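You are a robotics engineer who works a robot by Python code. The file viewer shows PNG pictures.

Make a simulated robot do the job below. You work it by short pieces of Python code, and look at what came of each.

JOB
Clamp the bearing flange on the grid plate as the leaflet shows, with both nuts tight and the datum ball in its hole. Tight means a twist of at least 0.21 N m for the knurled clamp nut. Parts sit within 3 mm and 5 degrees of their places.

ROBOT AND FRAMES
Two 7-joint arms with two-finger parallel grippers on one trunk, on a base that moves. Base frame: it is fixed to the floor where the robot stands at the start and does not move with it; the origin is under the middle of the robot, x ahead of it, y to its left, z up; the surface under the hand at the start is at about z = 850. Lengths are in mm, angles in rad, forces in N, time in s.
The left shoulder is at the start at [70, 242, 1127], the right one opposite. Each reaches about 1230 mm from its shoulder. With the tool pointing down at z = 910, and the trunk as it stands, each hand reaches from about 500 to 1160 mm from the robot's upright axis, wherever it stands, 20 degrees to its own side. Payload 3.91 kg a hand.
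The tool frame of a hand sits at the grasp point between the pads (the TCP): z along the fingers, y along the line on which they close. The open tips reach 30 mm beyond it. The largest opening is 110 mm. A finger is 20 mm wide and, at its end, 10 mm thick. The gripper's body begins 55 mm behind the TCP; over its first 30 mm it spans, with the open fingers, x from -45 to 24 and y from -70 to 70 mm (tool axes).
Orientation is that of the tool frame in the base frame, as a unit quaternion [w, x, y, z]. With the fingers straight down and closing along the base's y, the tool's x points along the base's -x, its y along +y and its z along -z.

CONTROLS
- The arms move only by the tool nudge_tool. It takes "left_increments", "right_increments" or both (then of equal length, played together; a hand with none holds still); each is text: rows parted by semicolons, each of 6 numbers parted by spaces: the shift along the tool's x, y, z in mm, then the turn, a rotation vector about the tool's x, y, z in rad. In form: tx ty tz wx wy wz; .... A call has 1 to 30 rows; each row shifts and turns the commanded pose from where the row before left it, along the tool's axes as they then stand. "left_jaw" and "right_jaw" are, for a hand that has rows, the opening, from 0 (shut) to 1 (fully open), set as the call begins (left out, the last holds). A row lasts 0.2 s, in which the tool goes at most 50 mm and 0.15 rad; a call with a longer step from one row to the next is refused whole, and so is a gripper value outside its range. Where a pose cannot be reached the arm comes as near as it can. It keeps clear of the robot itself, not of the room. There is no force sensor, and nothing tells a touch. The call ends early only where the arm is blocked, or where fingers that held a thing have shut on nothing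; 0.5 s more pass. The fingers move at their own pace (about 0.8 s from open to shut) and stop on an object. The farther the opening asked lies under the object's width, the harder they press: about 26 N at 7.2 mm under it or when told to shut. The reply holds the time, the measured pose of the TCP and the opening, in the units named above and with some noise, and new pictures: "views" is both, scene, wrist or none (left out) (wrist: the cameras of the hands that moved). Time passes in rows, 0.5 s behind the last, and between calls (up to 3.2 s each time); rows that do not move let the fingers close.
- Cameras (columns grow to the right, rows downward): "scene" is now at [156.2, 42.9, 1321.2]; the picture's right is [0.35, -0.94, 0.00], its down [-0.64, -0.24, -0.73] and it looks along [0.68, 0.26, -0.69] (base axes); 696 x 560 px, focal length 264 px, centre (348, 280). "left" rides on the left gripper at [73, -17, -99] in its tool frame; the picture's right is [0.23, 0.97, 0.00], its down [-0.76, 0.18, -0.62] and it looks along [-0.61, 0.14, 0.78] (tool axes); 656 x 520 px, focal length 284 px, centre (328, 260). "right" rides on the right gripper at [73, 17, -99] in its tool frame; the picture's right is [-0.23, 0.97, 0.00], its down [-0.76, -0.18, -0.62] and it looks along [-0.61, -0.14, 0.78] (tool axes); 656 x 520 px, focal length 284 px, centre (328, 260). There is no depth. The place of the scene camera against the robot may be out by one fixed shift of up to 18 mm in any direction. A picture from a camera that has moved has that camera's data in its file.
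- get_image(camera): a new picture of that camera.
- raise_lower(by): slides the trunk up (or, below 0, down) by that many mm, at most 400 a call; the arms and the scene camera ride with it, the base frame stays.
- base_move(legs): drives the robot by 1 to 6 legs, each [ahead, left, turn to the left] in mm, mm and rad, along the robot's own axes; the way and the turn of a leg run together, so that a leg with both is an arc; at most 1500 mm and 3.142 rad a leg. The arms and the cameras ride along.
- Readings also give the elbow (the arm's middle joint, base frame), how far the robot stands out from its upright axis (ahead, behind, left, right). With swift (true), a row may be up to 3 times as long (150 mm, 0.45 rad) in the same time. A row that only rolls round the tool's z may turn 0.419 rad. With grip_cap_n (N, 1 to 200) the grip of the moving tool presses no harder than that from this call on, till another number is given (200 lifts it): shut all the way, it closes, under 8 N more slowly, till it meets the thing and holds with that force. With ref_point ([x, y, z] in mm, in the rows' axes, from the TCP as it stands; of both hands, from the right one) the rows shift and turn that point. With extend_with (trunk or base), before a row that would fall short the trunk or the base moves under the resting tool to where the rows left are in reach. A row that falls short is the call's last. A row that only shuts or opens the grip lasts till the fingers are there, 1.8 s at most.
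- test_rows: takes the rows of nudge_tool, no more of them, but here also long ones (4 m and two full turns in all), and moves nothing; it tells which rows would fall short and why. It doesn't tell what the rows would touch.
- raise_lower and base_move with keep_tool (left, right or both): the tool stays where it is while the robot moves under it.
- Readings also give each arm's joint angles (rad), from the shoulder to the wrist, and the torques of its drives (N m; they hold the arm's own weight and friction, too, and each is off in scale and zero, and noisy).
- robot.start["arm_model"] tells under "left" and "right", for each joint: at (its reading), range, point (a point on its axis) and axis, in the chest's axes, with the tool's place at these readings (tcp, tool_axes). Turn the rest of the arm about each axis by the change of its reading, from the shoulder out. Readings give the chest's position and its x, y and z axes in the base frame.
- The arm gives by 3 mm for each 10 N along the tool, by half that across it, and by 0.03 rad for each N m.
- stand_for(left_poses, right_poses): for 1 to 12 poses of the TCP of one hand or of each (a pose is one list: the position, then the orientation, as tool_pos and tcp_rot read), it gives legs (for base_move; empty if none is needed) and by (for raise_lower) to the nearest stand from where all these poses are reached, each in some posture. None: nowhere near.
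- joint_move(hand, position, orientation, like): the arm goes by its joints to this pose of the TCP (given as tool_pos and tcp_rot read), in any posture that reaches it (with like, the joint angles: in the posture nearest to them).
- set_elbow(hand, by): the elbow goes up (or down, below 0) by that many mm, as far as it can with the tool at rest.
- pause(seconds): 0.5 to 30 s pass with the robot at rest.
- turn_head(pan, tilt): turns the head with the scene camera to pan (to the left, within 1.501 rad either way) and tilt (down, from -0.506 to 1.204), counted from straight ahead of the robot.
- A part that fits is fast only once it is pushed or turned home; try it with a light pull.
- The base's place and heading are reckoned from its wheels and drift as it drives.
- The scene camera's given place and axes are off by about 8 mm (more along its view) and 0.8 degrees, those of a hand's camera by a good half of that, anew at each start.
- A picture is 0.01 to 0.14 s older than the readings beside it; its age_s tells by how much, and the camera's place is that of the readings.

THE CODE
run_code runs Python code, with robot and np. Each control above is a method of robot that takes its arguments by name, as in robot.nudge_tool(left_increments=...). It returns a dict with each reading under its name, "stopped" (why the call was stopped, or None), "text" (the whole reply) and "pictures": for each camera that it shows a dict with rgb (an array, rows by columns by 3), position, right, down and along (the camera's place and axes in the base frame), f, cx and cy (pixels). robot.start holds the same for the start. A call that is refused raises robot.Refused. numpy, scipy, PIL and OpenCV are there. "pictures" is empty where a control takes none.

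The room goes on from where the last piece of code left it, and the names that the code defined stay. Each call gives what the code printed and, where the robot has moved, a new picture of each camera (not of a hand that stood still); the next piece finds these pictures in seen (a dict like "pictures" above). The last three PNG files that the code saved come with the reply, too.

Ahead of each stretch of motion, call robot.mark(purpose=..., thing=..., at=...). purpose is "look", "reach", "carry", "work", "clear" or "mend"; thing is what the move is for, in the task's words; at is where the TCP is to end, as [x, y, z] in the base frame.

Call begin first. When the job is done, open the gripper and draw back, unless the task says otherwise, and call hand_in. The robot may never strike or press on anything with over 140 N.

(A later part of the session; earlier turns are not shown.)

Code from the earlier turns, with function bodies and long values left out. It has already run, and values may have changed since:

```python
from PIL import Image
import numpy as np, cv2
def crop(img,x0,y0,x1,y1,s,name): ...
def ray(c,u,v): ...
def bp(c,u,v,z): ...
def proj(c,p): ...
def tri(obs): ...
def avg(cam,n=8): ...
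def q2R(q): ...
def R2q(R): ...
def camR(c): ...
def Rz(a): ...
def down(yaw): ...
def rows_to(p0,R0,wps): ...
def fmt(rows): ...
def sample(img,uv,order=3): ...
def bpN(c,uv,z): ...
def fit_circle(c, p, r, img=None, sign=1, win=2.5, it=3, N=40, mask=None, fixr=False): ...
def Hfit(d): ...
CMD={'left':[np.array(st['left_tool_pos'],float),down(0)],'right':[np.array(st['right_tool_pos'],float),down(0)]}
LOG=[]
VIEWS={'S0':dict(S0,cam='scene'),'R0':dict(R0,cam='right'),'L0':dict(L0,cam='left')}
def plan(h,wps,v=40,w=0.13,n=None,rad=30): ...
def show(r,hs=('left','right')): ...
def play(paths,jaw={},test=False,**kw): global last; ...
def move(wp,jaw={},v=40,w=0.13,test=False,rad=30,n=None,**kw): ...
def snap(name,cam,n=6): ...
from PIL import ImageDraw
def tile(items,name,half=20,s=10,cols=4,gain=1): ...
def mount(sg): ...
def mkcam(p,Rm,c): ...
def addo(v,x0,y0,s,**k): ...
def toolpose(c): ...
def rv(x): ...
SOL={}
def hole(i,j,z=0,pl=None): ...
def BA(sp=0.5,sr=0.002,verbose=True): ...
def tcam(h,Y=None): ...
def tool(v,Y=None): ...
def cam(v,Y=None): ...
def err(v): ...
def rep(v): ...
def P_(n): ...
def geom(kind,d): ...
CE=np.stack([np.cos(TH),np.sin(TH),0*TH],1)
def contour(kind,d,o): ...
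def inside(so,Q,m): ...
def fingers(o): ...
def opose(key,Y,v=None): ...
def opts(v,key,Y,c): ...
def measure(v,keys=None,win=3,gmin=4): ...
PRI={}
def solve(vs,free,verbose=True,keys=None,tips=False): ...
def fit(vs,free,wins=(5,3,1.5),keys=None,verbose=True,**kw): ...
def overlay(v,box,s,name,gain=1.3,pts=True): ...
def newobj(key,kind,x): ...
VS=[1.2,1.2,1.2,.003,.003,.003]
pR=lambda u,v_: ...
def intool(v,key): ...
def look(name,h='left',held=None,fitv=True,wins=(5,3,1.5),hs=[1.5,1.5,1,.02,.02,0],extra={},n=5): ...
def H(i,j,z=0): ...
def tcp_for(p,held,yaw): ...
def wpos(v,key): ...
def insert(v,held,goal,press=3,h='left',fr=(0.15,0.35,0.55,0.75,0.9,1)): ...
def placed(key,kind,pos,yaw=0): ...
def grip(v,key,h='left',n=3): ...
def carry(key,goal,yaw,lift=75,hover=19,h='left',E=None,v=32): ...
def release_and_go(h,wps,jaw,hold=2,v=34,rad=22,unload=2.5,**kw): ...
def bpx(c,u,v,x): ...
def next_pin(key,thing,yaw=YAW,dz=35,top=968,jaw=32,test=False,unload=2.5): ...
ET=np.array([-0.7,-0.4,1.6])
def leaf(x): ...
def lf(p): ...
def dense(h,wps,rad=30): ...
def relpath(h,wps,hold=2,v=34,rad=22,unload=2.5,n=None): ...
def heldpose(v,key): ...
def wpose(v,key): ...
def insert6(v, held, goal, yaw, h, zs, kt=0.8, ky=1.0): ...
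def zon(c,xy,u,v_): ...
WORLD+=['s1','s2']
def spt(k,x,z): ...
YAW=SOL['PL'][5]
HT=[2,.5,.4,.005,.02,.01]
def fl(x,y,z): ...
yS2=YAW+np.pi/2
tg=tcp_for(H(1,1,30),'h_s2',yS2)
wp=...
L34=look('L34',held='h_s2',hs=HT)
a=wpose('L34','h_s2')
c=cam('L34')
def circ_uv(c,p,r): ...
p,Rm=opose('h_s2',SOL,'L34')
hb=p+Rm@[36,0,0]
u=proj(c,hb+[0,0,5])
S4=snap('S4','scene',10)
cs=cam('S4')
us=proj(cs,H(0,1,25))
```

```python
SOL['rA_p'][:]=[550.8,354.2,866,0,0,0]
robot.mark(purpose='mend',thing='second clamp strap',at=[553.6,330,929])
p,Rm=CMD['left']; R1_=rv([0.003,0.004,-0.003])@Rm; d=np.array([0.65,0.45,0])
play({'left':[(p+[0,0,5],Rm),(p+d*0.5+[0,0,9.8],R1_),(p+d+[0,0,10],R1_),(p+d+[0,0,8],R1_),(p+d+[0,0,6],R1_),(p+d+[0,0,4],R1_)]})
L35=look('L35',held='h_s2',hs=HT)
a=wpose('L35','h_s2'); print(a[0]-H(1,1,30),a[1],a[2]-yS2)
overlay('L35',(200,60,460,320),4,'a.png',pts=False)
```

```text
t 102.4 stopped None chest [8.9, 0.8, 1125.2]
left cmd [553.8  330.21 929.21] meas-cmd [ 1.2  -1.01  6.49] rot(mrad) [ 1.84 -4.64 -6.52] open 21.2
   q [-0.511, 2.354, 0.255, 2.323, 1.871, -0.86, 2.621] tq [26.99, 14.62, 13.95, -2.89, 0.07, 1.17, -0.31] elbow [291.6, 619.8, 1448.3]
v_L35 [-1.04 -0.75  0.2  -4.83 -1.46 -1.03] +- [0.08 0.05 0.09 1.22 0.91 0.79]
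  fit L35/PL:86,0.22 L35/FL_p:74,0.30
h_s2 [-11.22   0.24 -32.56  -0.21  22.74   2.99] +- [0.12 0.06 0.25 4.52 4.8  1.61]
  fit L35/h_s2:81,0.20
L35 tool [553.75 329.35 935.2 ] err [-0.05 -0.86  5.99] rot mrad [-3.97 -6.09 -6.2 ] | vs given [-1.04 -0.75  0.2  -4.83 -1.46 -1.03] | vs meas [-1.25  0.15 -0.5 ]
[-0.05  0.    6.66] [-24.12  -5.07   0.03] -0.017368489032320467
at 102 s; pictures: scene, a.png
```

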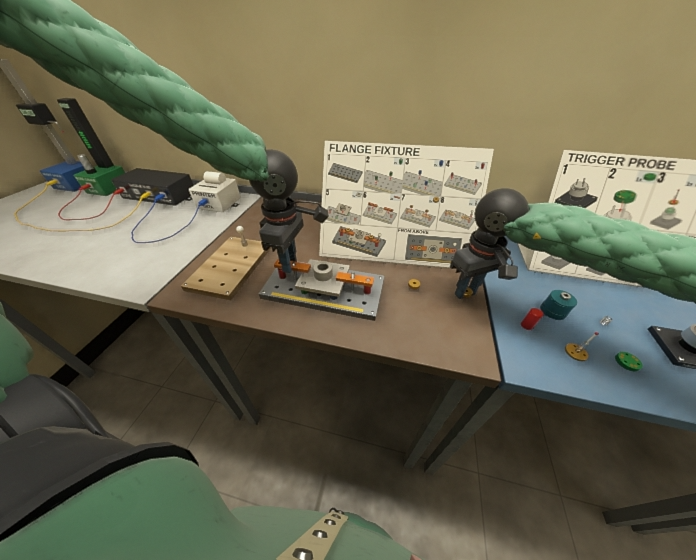

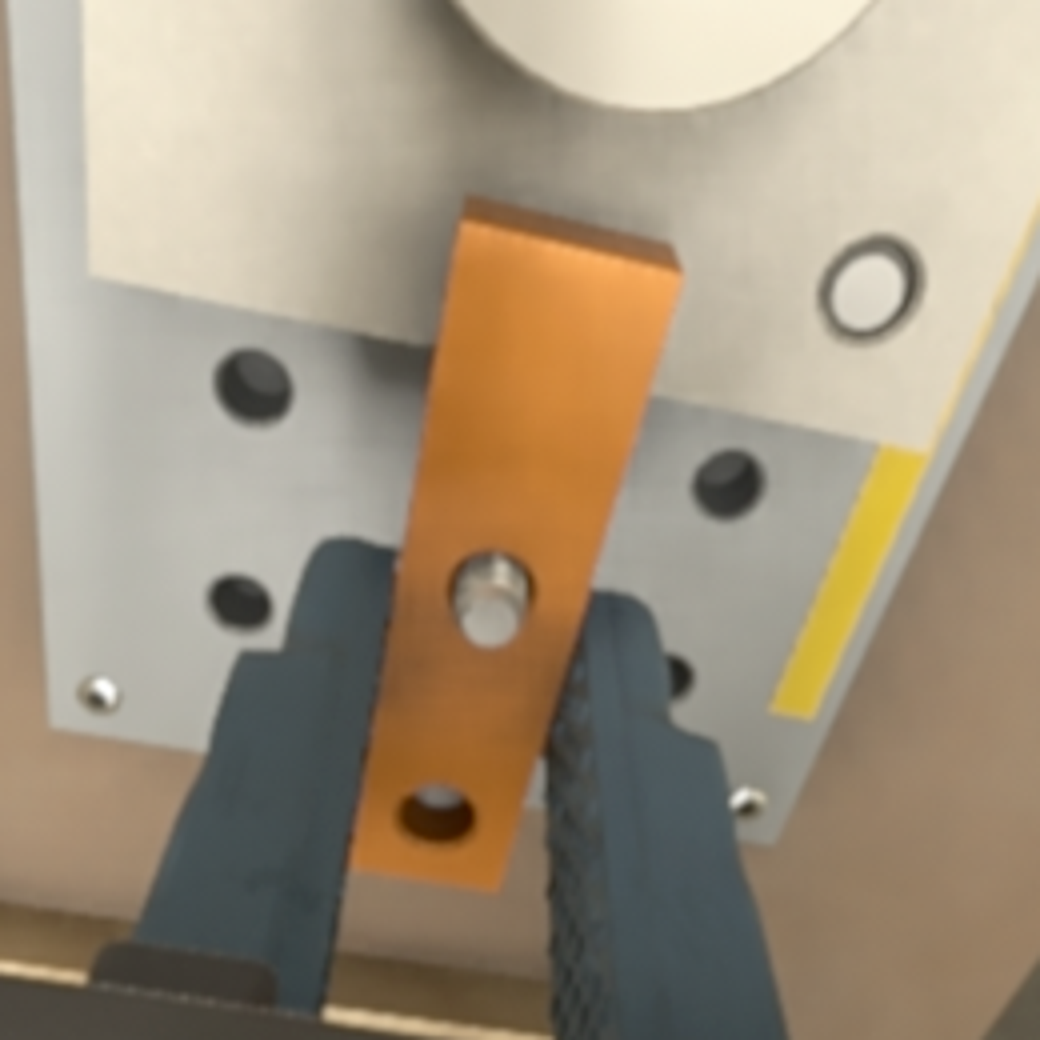

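```python
def profile(v,p,z0=20,z1=60,w=9,s=16):
    c=cam(v); d=(p-c['position'])[:2]; d/=np.linalg.norm(d); e=np.array([d[1],-d[0],0])
    X,Z=np.meshgrid(np.arange(-w,w,1/s),np.arange(z1,z0,-1/s)); Q=p+X[...,None]*e+Z[...,None]*np.array([0,0,1.])
    im=Image.fromarray(np.clip(sample(c['rgb'],proj(c,Q)),0,255).astype(np.uint8)); dr=ImageDraw.Draw(im)
    for z in range(z0,z1,2):
        dr.text((0,(z1-z)*s-5),str(z),fill='red')
        for x in(-4,4): dr.point(((x+w)*s,(z1-z)*s),fill='magenta'); dr.point(((x+w)*s,(z1-z)*s+1),fill='magenta')
    dr.text((30,0),v,fill='blue'); return np.array(im)
Image.fromarray(np.hstack([profile('L8',H(5,1)),profile('L12',H(5,1)),profile('L15',H(1,1)),profile('L21',H(1,1)),profile('L12',H(1,1)),profile('R6',H(1,1))])).save('a.png')
tile([(VIEWS[v],323,208,[]) for v in('L29','L30','L34','L35')],'b.png',half=20,s=16,cols=2,gain=1.3)
AM=robot.start['arm_model']
def jac(h,r):
    m=AM[h]; q=np.array(r[h+'_joint angles'])-m['at']; Rc=np.eye(3); t=np.zeros(3); ax=[];pt=[]
    for i in range(7):
        a=Rc@m['axis'][i]; p=Rc@m['point'][i]+t; ax.append(a);pt.append(p); Ri=rv(a*q[i]); Rc=Ri@Rc; t=Ri@(t-p)+p
    tcp=Rc@m['tcp']+t; C=np.array(r['chest axes']).T
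    return np.array([np.r_[C@np.cross(a,tcp-p)/1e3,C@a] for a,p in zip(ax,pt)])
def force(h,r,r0,dz=-0.03):
    J=jac(h,r); dt=np.array(r[h+'_joint torques'])-r0[h+'_joint torques']; rr=np.array([0,0,dz])
    A=J[:,:3]+np.cross(J[:,3:],rr); w=1/np.array([1,1,1,1,.15,.15,.15]); F=np.linalg.lstsq(A*w[:,None],-dt*w,rcond=None)[0]; return F,dt+A@F
for i in(-2,-1): print(force('left',LOG[i][0],LOG[-3][0]))
```

```text
(array([-2.78,  6.76, 33.49]), array([-0.61,  0.16,  0.37, -1.21,  0.08, -0.03, -0.05]))
(array([-2.88,  5.07, 19.49]), array([-0.57,  0.14,  0.64, -0.47,  0.02, -0.03, -0.08]))
at 102 s; pictures: a.png, b.png
```

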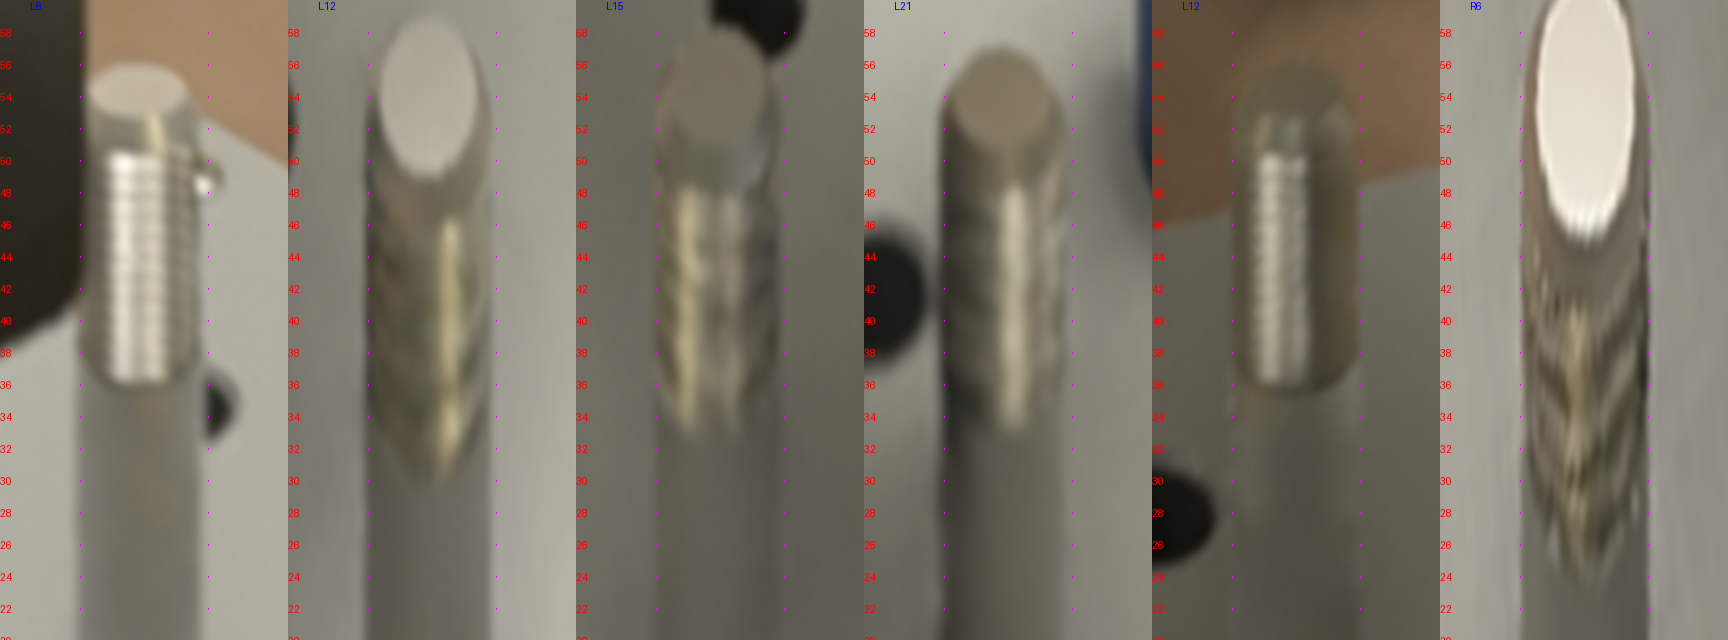

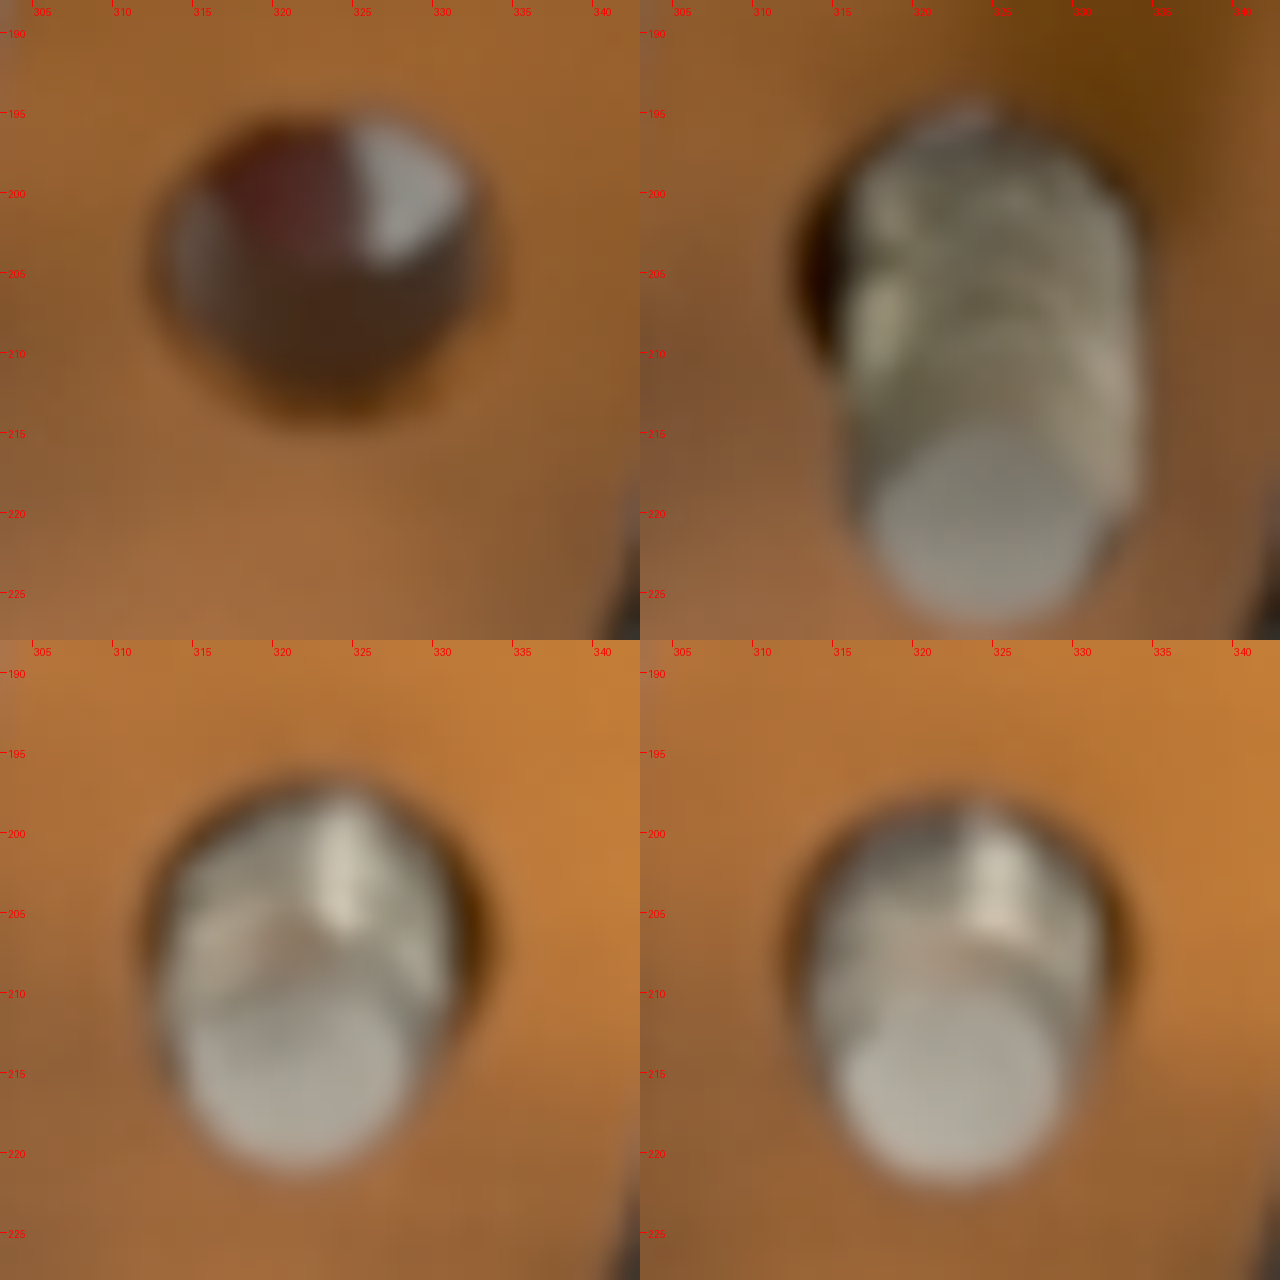

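```python
p,Rm=CMD['left']; dR=rv([0.018,0.002,0.006]); tp,_=tool('L35'); o=wpos('L35','h_s2')+[0,0,5]; d=dR@(tp-o)-(tp-o)+[-0.2,0.6,0]; print(d)
play({'left':[(p+[0,0,3.5],Rm),(p+d+[0,0,6.3],dR@Rm)]})
L36=look('L36',held='h_s2',hs=HT)
a=wpose('L36','h_s2'); print(a[0]-H(1,1,30),a[1],a[2]-yS2); print(force('left',LOG[-1][0],LOG[-4][0]))
tile([(VIEWS[v],323,208,[]) for v in('L35','L36')],'b.png',half=20,s=16,cols=2,gain=1.3)
```

```text
[-0.21  0.1   0.2 ]
t 103.3 stopped None chest [10.5, 1.1, 1126.0]
left cmd [553.59 330.3  935.71] meas-cmd [ 0.41 -1.6   1.89] rot(mrad) [-3.47 -4.62  3.03] open 21.2
   q [-0.518, 2.337, 0.278, 2.327, 1.85, -0.895, 2.656] tq [37.06, 16.08, 17.42, -4.23, 0.01, -0.01, -0.34] elbow [290.4, 624.8, 1440.7]
v_L36 [-1.14  0.71 -0.55 -5.62 -1.03 -0.5 ] +- [0.08 0.05 0.1  1.22 0.93 0.78]
  fit L36/PL:86,0.21 L36/FL_p:76,0.27
h_s2 [-11.21   0.25 -32.54  -0.29  22.76   3.93] +- [0.12 0.06 0.25 4.52 4.85 1.75]
  fit L36/h_s2:81,0.23
L36 tool [553.32 329.04 936.55] err [-0.27 -1.26  0.84] rot mrad [-6.82 -5.57  1.19] | vs given [-1.14  0.71 -0.55 -5.62 -1.03 -0.5 ] | vs meas [-0.68  0.34 -1.05]
[-0.43  0.22  7.87] [-8.98 -2.85  0.01] -0.0029470623740075474
(array([ 0.38,  0.7 , -1.66]), array([ 0.12,  0.36, -0.11,  0.38, -0.03,  0.01, -0.11]))
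at 103 s; pictures: scene, b.png
```

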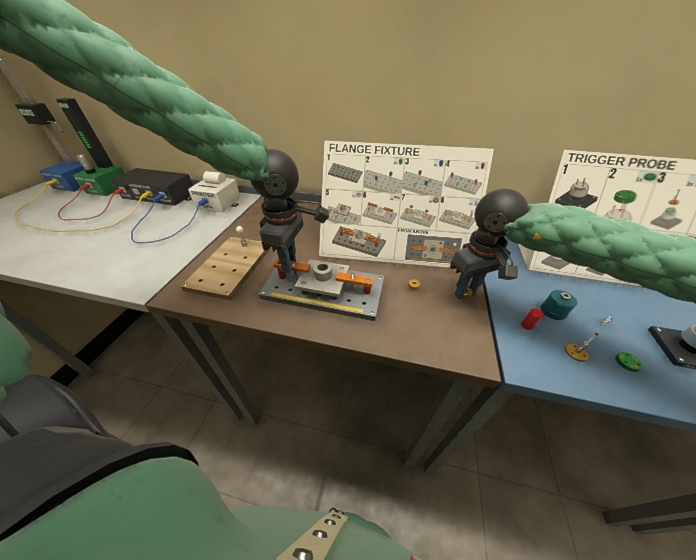

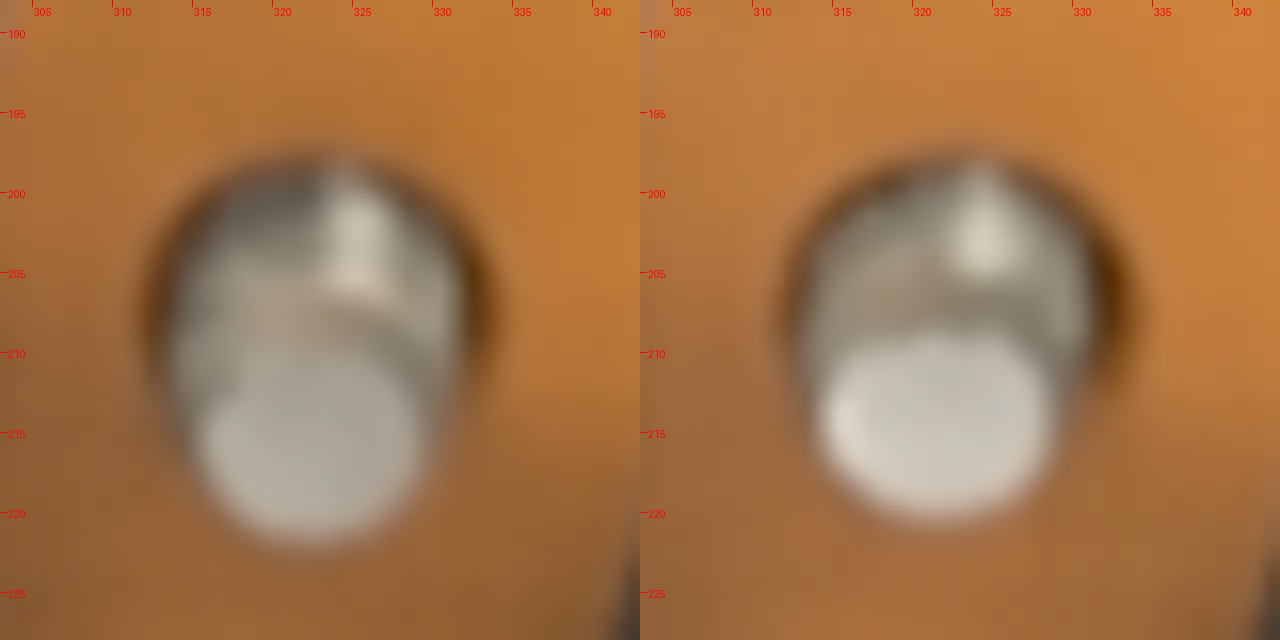

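```python
p,Rm=CMD['left']; d=np.array([0.3,0.2,0]); r_free=LOG[-1][0]
play({'left':[(p+d+[0,0,z],Rm) for z in(-1,-2.3,-3.6,-5)]})
L37=look('L37',held='h_s2',hs=HT)
a=wpose('L37','h_s2'); print(a[0]-H(1,1,30),a[1],a[2]-yS2); print(force('left',LOG[-1][0],r_free))
```

```text
t 104.5 stopped None chest [10.5, 1.0, 1126.1]
left cmd [553.89 330.5  930.71] meas-cmd [-0.99 -1.8  -0.51] rot(mrad) [-3.47 -4.62  3.03] open 21.2
   q [-0.527, 2.339, 0.276, 2.327, 1.841, -0.888, 2.662] tq [36.8, 15.09, 17.03, -4.24, -0.04, -0.21, -0.24] elbow [292.2, 625.0, 1442.3]
v_L37 [-0.74  0.84 -0.13 -5.9  -2.12 -0.58] +- [0.07 0.05 0.09 1.19 0.88 0.76]
  fit L37/PL:85,0.22 L37/FL_p:78,0.20
h_s2 [-11.21   0.24 -32.67  -0.13  24.04   2.74] +- [0.12 0.06 0.25 4.52 4.71 1.58]
  fit L37/h_s2:81,0.11
L37 tool [553.3  329.67 932.1 ] err [-0.59 -0.83  1.39] rot mrad [-5.92 -4.95  1.72] | vs given [-0.74  0.84 -0.13 -5.9  -2.12 -0.58] | vs meas [0.4  0.97 1.9 ]
[-0.45  0.88  3.28] [-9.37 -2.22  0.01] -0.0036029420101144627
(array([ 0.26, -0.92,  0.5 ]), array([ 0.04, -0.9 ,  0.15, -0.  , -0.  , -0.  ,  0.1 ]))
at 104 s; pictures: scene, left
```

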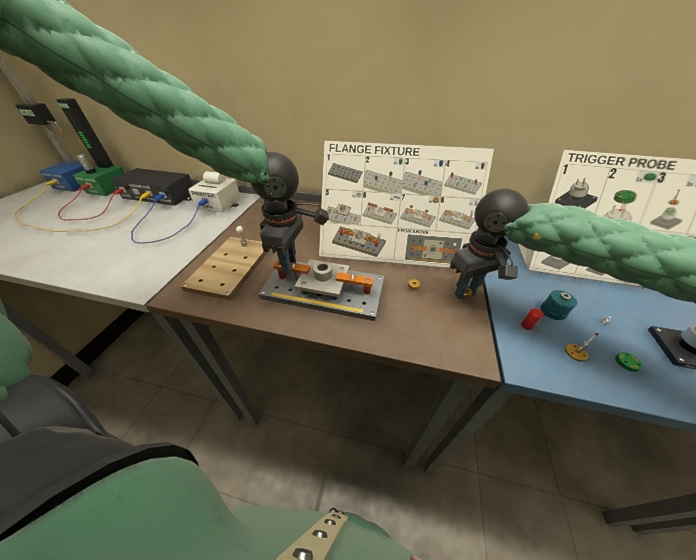

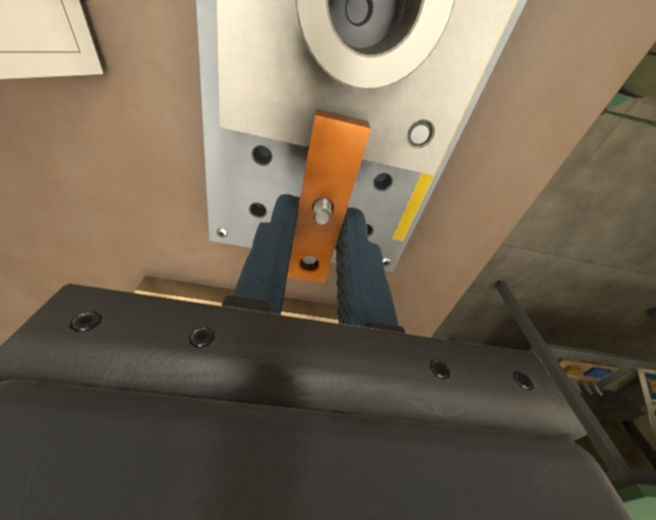

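```python
robot.mark(purpose='carry',thing='second clamp strap',at=[553.4,329.7,928.7])
p,Rm=CMD['left']
play({'left':[(p+[0,0,z],Rm) for z in(-2,-4,-5.3)]})
L38=look('L38',held='h_s2',hs=HT)
a=wpose('L38','h_s2'); print(a[0]-H(1,1,30),a[1],a[2]-yS2); print(force('left',LOG[-1][0],r_free))
overlay('L38',(200,60,460,320),4,'a.png',pts=False)
print(last['text'])
overlay('L14',(540,290,656,430),8,'b.png')
```

```text
t 105.2 stopped None chest [10.6, 1.0, 1126.1]
left cmd [553.89 330.5  925.41] meas-cmd [-0.09 -1.1   0.99] rot(mrad) [-0.81 -1.64  3.05] open 21.2
   q [-0.536, 2.34, 0.274, 2.325, 1.833, -0.883, 2.665] tq [35.75, 14.91, 16.15, -4.41, -0.06, -0.14, -0.31] elbow [298.3, 621.5, 1441.5]
v_L38 [-0.87  0.54 -0.26 -6.51 -0.48 -2.95] +- [0.07 0.04 0.09 1.16 0.84 0.75]
  fit L38/PL:84,0.23 L38/FL_p:79,0.23
h_s2 [-10.99   0.26 -32.63  -0.88  14.97   2.91] +- [0.15 0.06 0.3  4.65 4.95 2.07]
  fit L38/h_s2:56,0.16
L38 tool [553.79 329.71 927.72] err [-0.11 -0.79  2.31] rot mrad [-5.49 -4.23  1.9 ] | vs given [-0.87  0.54 -0.26 -6.51 -0.48 -2.95] | vs meas [-0.01  0.31  1.32]
[-0.04  1.15 -1.08] [ 0.16 -1.22 -0.  ] -0.003243236370795932
(array([-0.14, -0.88,  3.02]), array([ 0.1 , -0.91, -0.04, -0.28,  0.02,  0.  ,  0.03]))
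t: 105.2
left_tool_pos: [553.8, 329.4, 926.4]
left_tcp_rot: [-0.006, 0.746, -0.666, -0.008]
left_opening: 21.2
left_joint angles: [-0.536, 2.34, 0.274, 2.325, 1.833, -0.883, 2.665]
left_joint torques: [35.75, 14.91, 16.15, -4.41, -0.06, -0.14, -0.31]
left_elbow: [298.3, 621.5, 1441.5]
right_tool_pos: [668.0, -81.7, 883.5]
right_tcp_rot: [-0.001, -0.343, 0.939, -0.002]
right_opening: 27.0
right_joint angles: [1.417, 0.691, -1.484, 2.03, -1.689, 1.616, -2.51]
right_joint torques: [45.64, -0.7, 15.87, 1.03, 0.09, -0.13, 0.04]
right_elbow: [503.1, -559.7, 1066.0]
left joints allow a turn about the tool's z of: [5.585, -0.349]
trunk travel left (down, up): [-572.0, 368.0]
robot x, y, heading: [1.9, -0.3, -0.001]
stands out: [723.0, 270.0, 723.0, 639.0]
chest position: [10.6, 1.0, 1126.1]
chest axes: [[1.0, 0.0, -0.0086], [0.0, 1.0, -0.0011], [0.0086, 0.0011, 1.0]]
head pan, tilt: [0.361, 0.747]
at 105 s; pictures: scene, left, a.png, b.png
```

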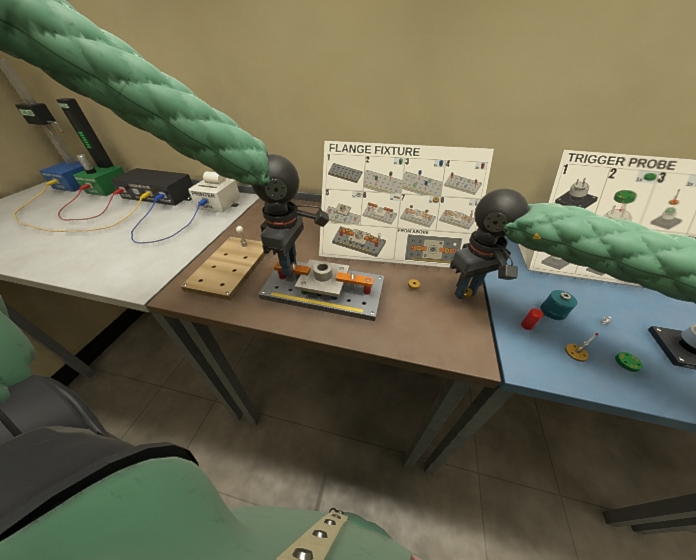

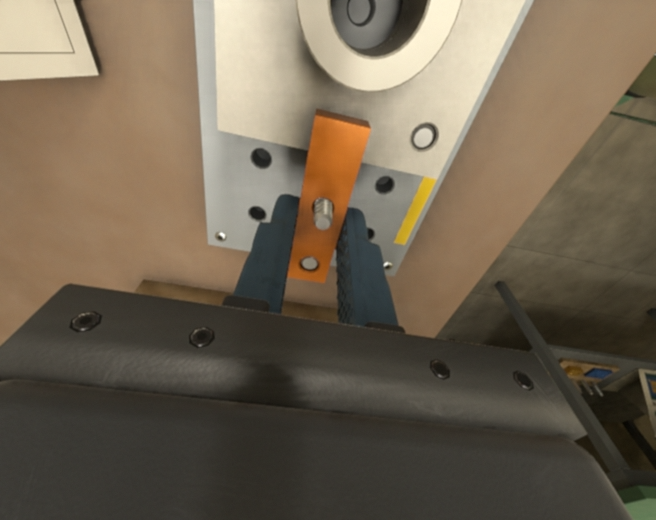

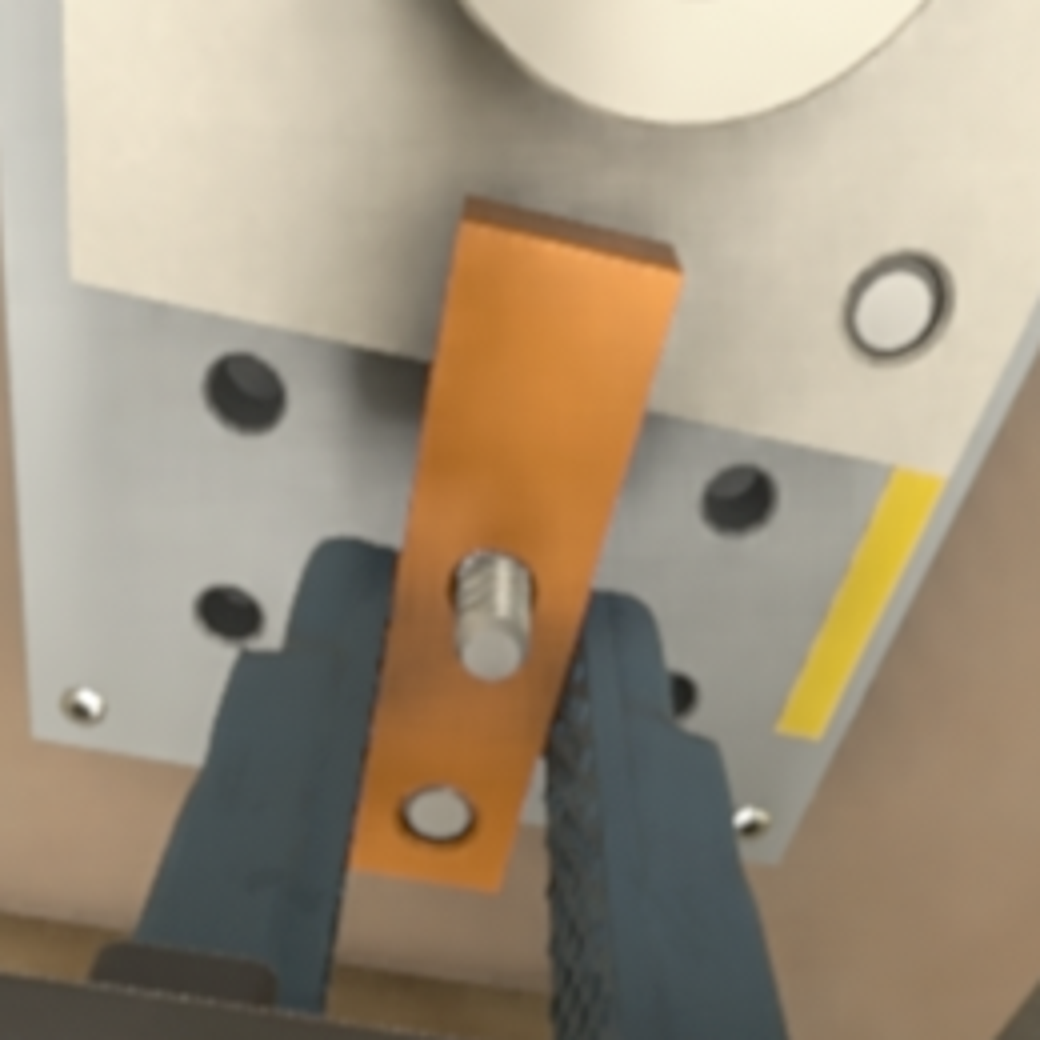

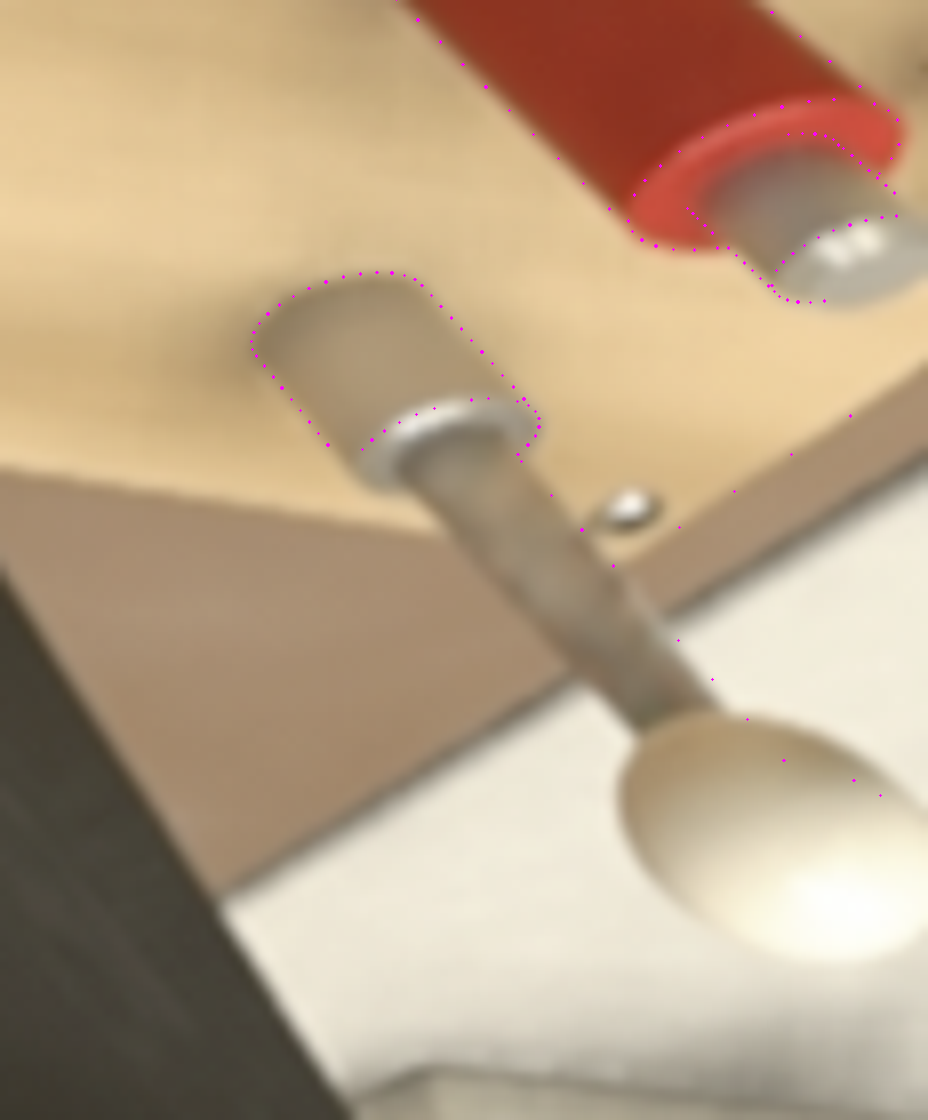

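```python
placed('s2','strap',H(1,1,30),yS2)
p=CMD['left'][0]; qb=SOL['ball'][:3]+[0,0,115]-ET
pl_=relpath('left',[([p[0],p[1],985],None),(qb,down(YAW))],unload=1.0,rad=[20,0],v=34)
yN=1.40; tg=tcp_for(H(5,1,54),'h_n2',yN); ER=np.array([-2,-0.7,0.3]); q=tg-ER; p=CMD['right'][0]
pr_=plan('right',[(p+[0,0,40],None),(p+[-10,25,105],None),([q[0],q[1],990],down(yN)),(q+[0,0,7],None)],v=32,rad=[20,35,14,0],n=len(pl_)+1)
pr_=[tuple(CMD['right'])]*3+pr_; pl_=pl_+[pl_[-1]]*(len(pr_)-len(pl_))
print([round(float(np.linalg.norm(a[0]-b[0]))) for a,b in zip(pl_,pr_)])
play({'left':pl_,'right':pr_},test=True)
robot.mark(purpose='carry',thing='first knurled clamp nut (the left hand leaves for the datum ball)',at=tg.tolist())
play({'left':pl_,'right':pr_},jaw={'left':36})
PRI['h_n2']=np.array([0.4,-0.2,-34.6,0,0,0]); HN=[2,.5,.3,.005,.01,0]
R9=look('R9','right',held='h_n2',hs=HN)
a=wpose('R9','h_n2'); print(a[0]-H(5,1,54),a[1]); print(last['right joints allow a turn about the tool\'s z of'] if 'right joints allow a turn about the tool\'s z of' in last else last['text'])
overlay('R9',(120,0,560,330),3.5,'a.png')
```

```text
[430, 430, 432, 434, 442, 448, 452, 456, 455, 449, 443, 437, 431, 426, 421, 417, 408, 394, 374, 358, 357, 357]
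22 rows every row is in reach
t 110.3 stopped None chest [9.7, 4.9, 1121.0]
left cmd [631.73 527.06 979.4 ] meas-cmd [-0.03 -1.06  0.1 ] rot(mrad) [-3.64 -6.23 -2.09] open 36.4
   q [-0.407, 1.962, 0.288, 2.014, 1.833, -1.281, 0.658] tq [32.31, 24.75, 23.44, -4.39, -0.01, -0.15, -0.3] elbow [183.9, 738.1, 1304.5]
right cmd [573.33 175.36 961.02] meas-cmd [-1.43 -1.86 -0.82] rot(mrad) [ 1.05 -4.35 -0.54] open 27.0
   q [1.518, 0.225, -1.452, 1.96, -1.588, 1.684, -2.81] tq [49.36, -3.44, 16.57, -0.21, 0.08, 0.13, 0.14] elbow [604.9, -325.6, 1099.0]
v_R9 [-0.24 -2.05  1.6  -4.52  5.22 -0.9 ] +- [0.1  0.11 0.1  1.14 1.04 0.4 ]
  fit R9/PL:164,0.22 R9/n1:30,0.42 R9/bB_p:5,0.66 R9/rB_p:5,0.29 R9/FL_p:60,0.51 R9/s1_p:75,0.35
h_n2 [  0.38  -0.35 -34.45   0.48  -8.81   0.  ] +- [0.21 0.12 0.27 4.85 7.72]
  fit R9/h_n2:50,0.28
R9 tool [571.66 173.27 961.16] err [-1.68 -2.09  0.14] rot mrad [-2.51  4.53 -1.87] | vs given [-0.24 -2.05  1.6  -4.52  5.22 -0.9 ] | vs meas [-0.24 -0.23  0.96]
[ 0.18 -1.61  6.71] [6.25 3.5  0.01]
[5.76, -0.175]
at 110 s; pictures: scene, right, left, a.png
```

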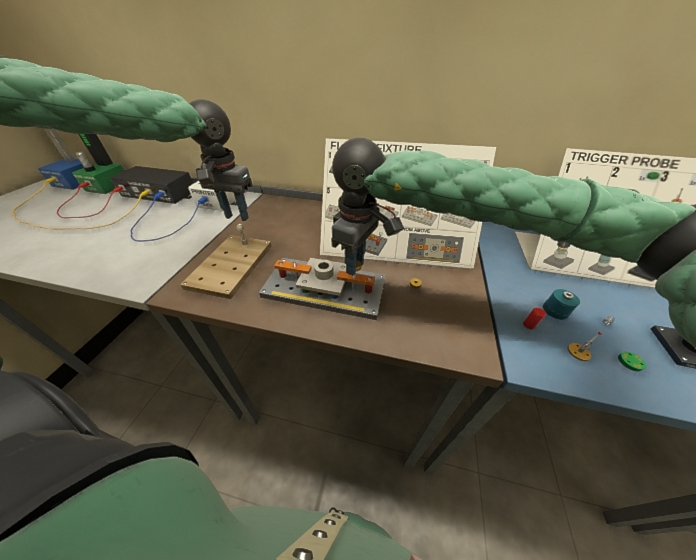

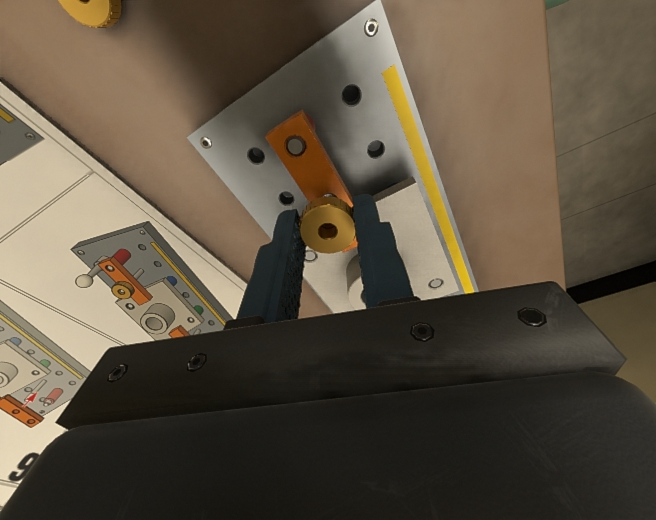

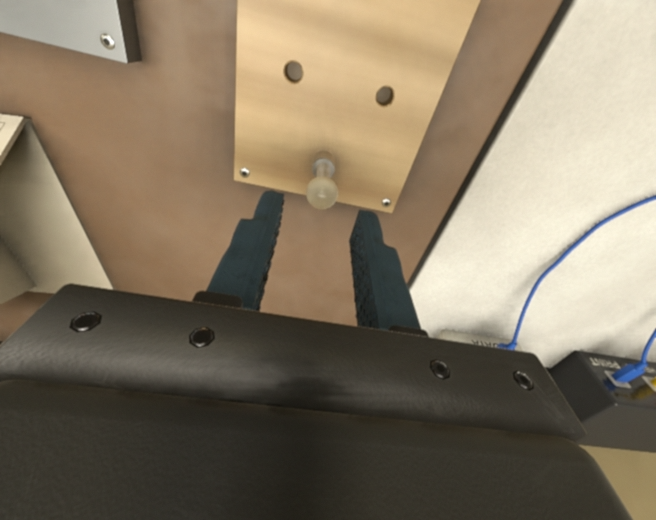

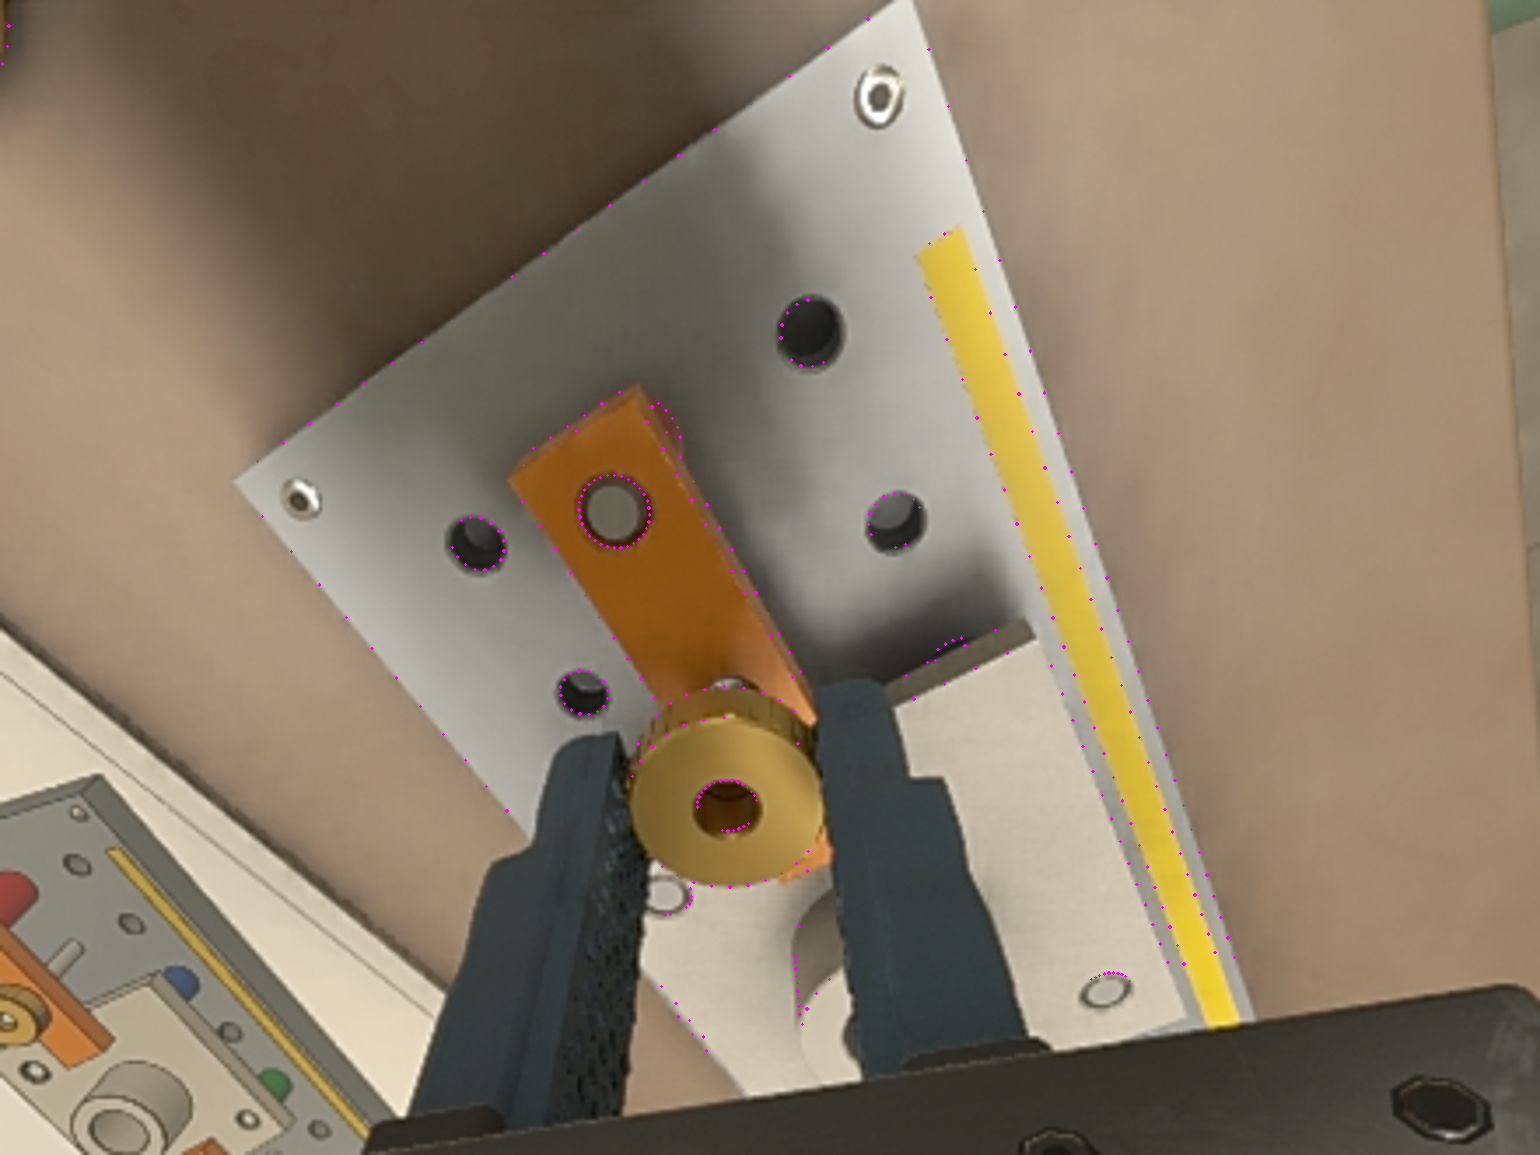

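```python
LOOSE={'FL_p':[.4,.4,0.2,0,0,.005],'s1_p':[.4,.4,0.2,0,0,.01],'s2_p':[.4,.4,0.2,0,0,.01]}
vs=['R9','L29','L33','L30','L38']
fit(vs,{**{'v_'+v:VS for v in vs},**LOOSE},keys=['PL','FL_p','s1_p','n1'],wins=(2,1.5))
a=wpose('R9','h_n2'); print(a[0]-H(5,1,54),a[1]); r_free=LOG[-1][0]
insert6('R9','h_n2',H(5,1,54),None,'right',(5.5,3,0.5,-2,-4),kt=0.3)
R10=look('R10','right',held='h_n2',hs=HN)
a=wpose('R10','h_n2'); print(a[0]-H(5,1,54),a[1]); print(force('right',LOG[-1][0],r_free))
```

```text
v_R9 [-1.   -2.19  1.35 -2.67 -1.55 -1.63] +- [0.16 0.14 0.11 1.34 1.52 0.42]
v_L29 [-1.69 -0.53  0.18  1.85  1.42 -0.32] +- [0.14 0.12 0.12 1.35 1.22 0.85]
v_L33 [-0.56  0.48  0.14 -4.31 -0.46 -1.82] +- [0.14 0.13 0.12 1.39 1.24 0.82]
v_L30 [-0.14  0.44  0.19  0.51 -1.56 -0.96] +- [0.08 0.08 0.09 1.2  0.99 0.76]
v_L38 [-0.72  0.05 -0.06 -3.98  0.54 -2.96] +- [0.08 0.08 0.09 1.18 0.95 0.77]
FL_p [563.41 246.09 888.26   0.     0.   117.18] +- [0.05 0.06 0.08 0.7 ]
s1_p [  571.3    175.14   895.88     0.       0.   -1458.64] +- [0.12 0.11 0.19 3.29]
s2_p [ 554.75  318.11  896.      0.      0.   1688.99] +- [ 0.4  0.4  0.2 10. ]
  fit R9/PL:163,0.20 R9/n1:28,0.29 R9/FL_p:61,0.13 R9/s1_p:78,0.24 L29/PL:111,0.20 L29/FL_p:78,0.26 L33/PL:116,0.21 L33/FL_p:68,0.30 L30/PL:89,0.18 L30/FL_p:90,0.17 L38/PL:83,0.13 L38/FL_p:79,0.21
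[-0.35 -1.69  6.46] [ 8.1  -3.28 -0.01]
delta [ 0.38  1.77 -6.46] rot [-2.43  0.99  0.  ]
t 111.6 stopped None chest [9.7, 4.8, 1120.9]
right cmd [573.72 177.14 950.56] meas-cmd [-1.32 -1.54 -1.46] rot(mrad) [ 2.19 -3.8  -0.53] open 27.0
   q [1.508, 0.222, -1.464, 1.957, -1.604, 1.676, -2.812] tq [48.71, -2.4, 16.05, -1.6, -0.13, 0.01, 0.3] elbow [604.2, -326.3, 1092.0]
v_R10 [-1.81 -0.15  0.19 -1.97 -0.49 -1.22] +- [0.08 0.1  0.1  1.28 1.02 0.41]
  fit R10/PL:148,0.20 R10/n1:23,0.64 R10/bB_p:4,0.48 R10/rB_p:4,0.69 R10/FL_p:47,0.10 R10/s1_p:73,0.26
h_n2 [  0.36  -0.43 -34.5    0.55  -5.53   0.  ] +- [0.2  0.12 0.26 4.84 7.63]
  fit R10/h_n2:51,0.22
R10 tool [571.3  175.49 949.78] err [-2.42 -1.64 -0.78] rot mrad [ 0.83 -3.93 -2.77] | vs given [-1.81 -0.15  0.19 -1.97 -0.49 -1.22] | vs meas [-1.1  -0.11  0.68]
[ 0.15  0.61 -4.71] [ 3.93 -3.34 -0.01]
(array([-1.19, -0.54,  1.63]), array([-0.08,  0.78,  0.15, -0.78,  0.06, -0.05,  0.16]))
at 112 s; pictures: scene, right
```

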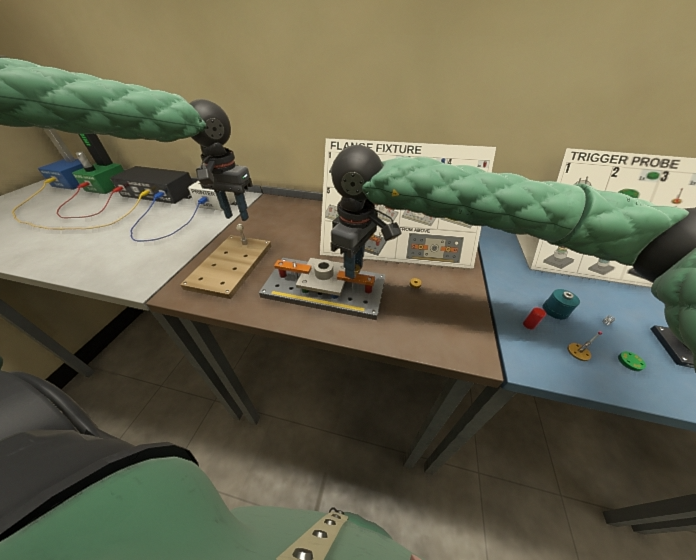

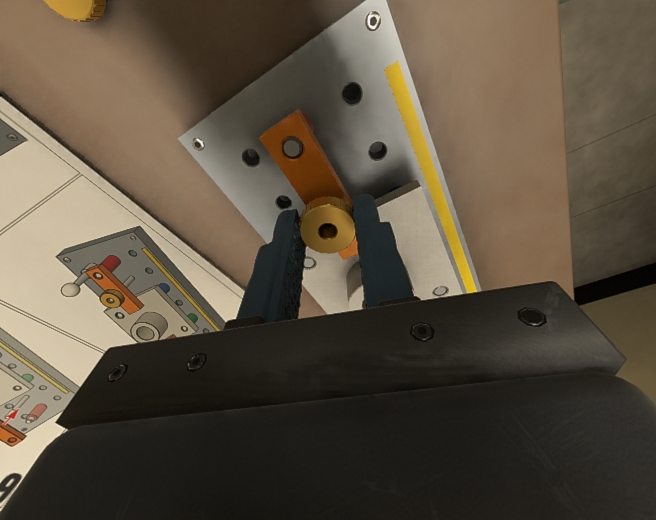

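```python
p,Rm=CMD['right']; r_free=LOG[-1][0]
play({'right':[(p+[0,-0.3,z],Rm) for z in(-1.5,-3,-4.5)]})
def nutlook(name,key,col):
    c=snap(name,'right',5); c['objs']=list(WORLD)+[key]; SOL['v_'+name]=np.zeros(6)
    fit([name],{'v_'+name:VS},keys=[k for k in WORLD if k in('PL','FL_p','s1_p','s2_p','TR')],verbose=False); fit([name],{key:HN},keys=[key],verbose=False); rep(name)
    a=wpose(name,key); print('nut over strap',a[0]-H(col,1,40),'tilt',a[1],'in hand',SOL[key][:3]); print('force',force('right',LOG[-1][0],r_free)); return c
R11=nutlook('R11','h_n2',5)
```

```text
t 112.4 stopped None chest [9.7, 5.2, 1120.9]
right cmd [573.72 176.84 946.06] meas-cmd [-1.02 -0.64 -0.56] rot(mrad) [ 5.25 -1.23 -0.54] open 27.2
   q [1.504, 0.223, -1.468, 1.958, -1.609, 1.672, -2.813] tq [46.76, 0.27, 14.91, -0.92, -0.16, 0.15, -0.01] elbow [604.2, -323.6, 1089.1]
R11 tool [571.34 175.03 946.02] err [-2.37 -1.8  -0.04] rot mrad [ 1.77 -3.93 -2.58] | vs given [-1.61 -0.89 -0.28 -1.55 -1.37 -2.1 ] | vs meas [-1.36 -1.17  0.52]
nut over strap [0.13 0.31 5.48] tilt [ 6.64 -3.74 -0.01] in hand [  0.48  -0.34 -34.55]
force (array([-0.4 ,  1.01,  3.07]), array([-0.52,  1.91,  0.56,  0.89,  0.02, -0.1 , -0.31]))
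at 112 s; pictures: scene, right
```

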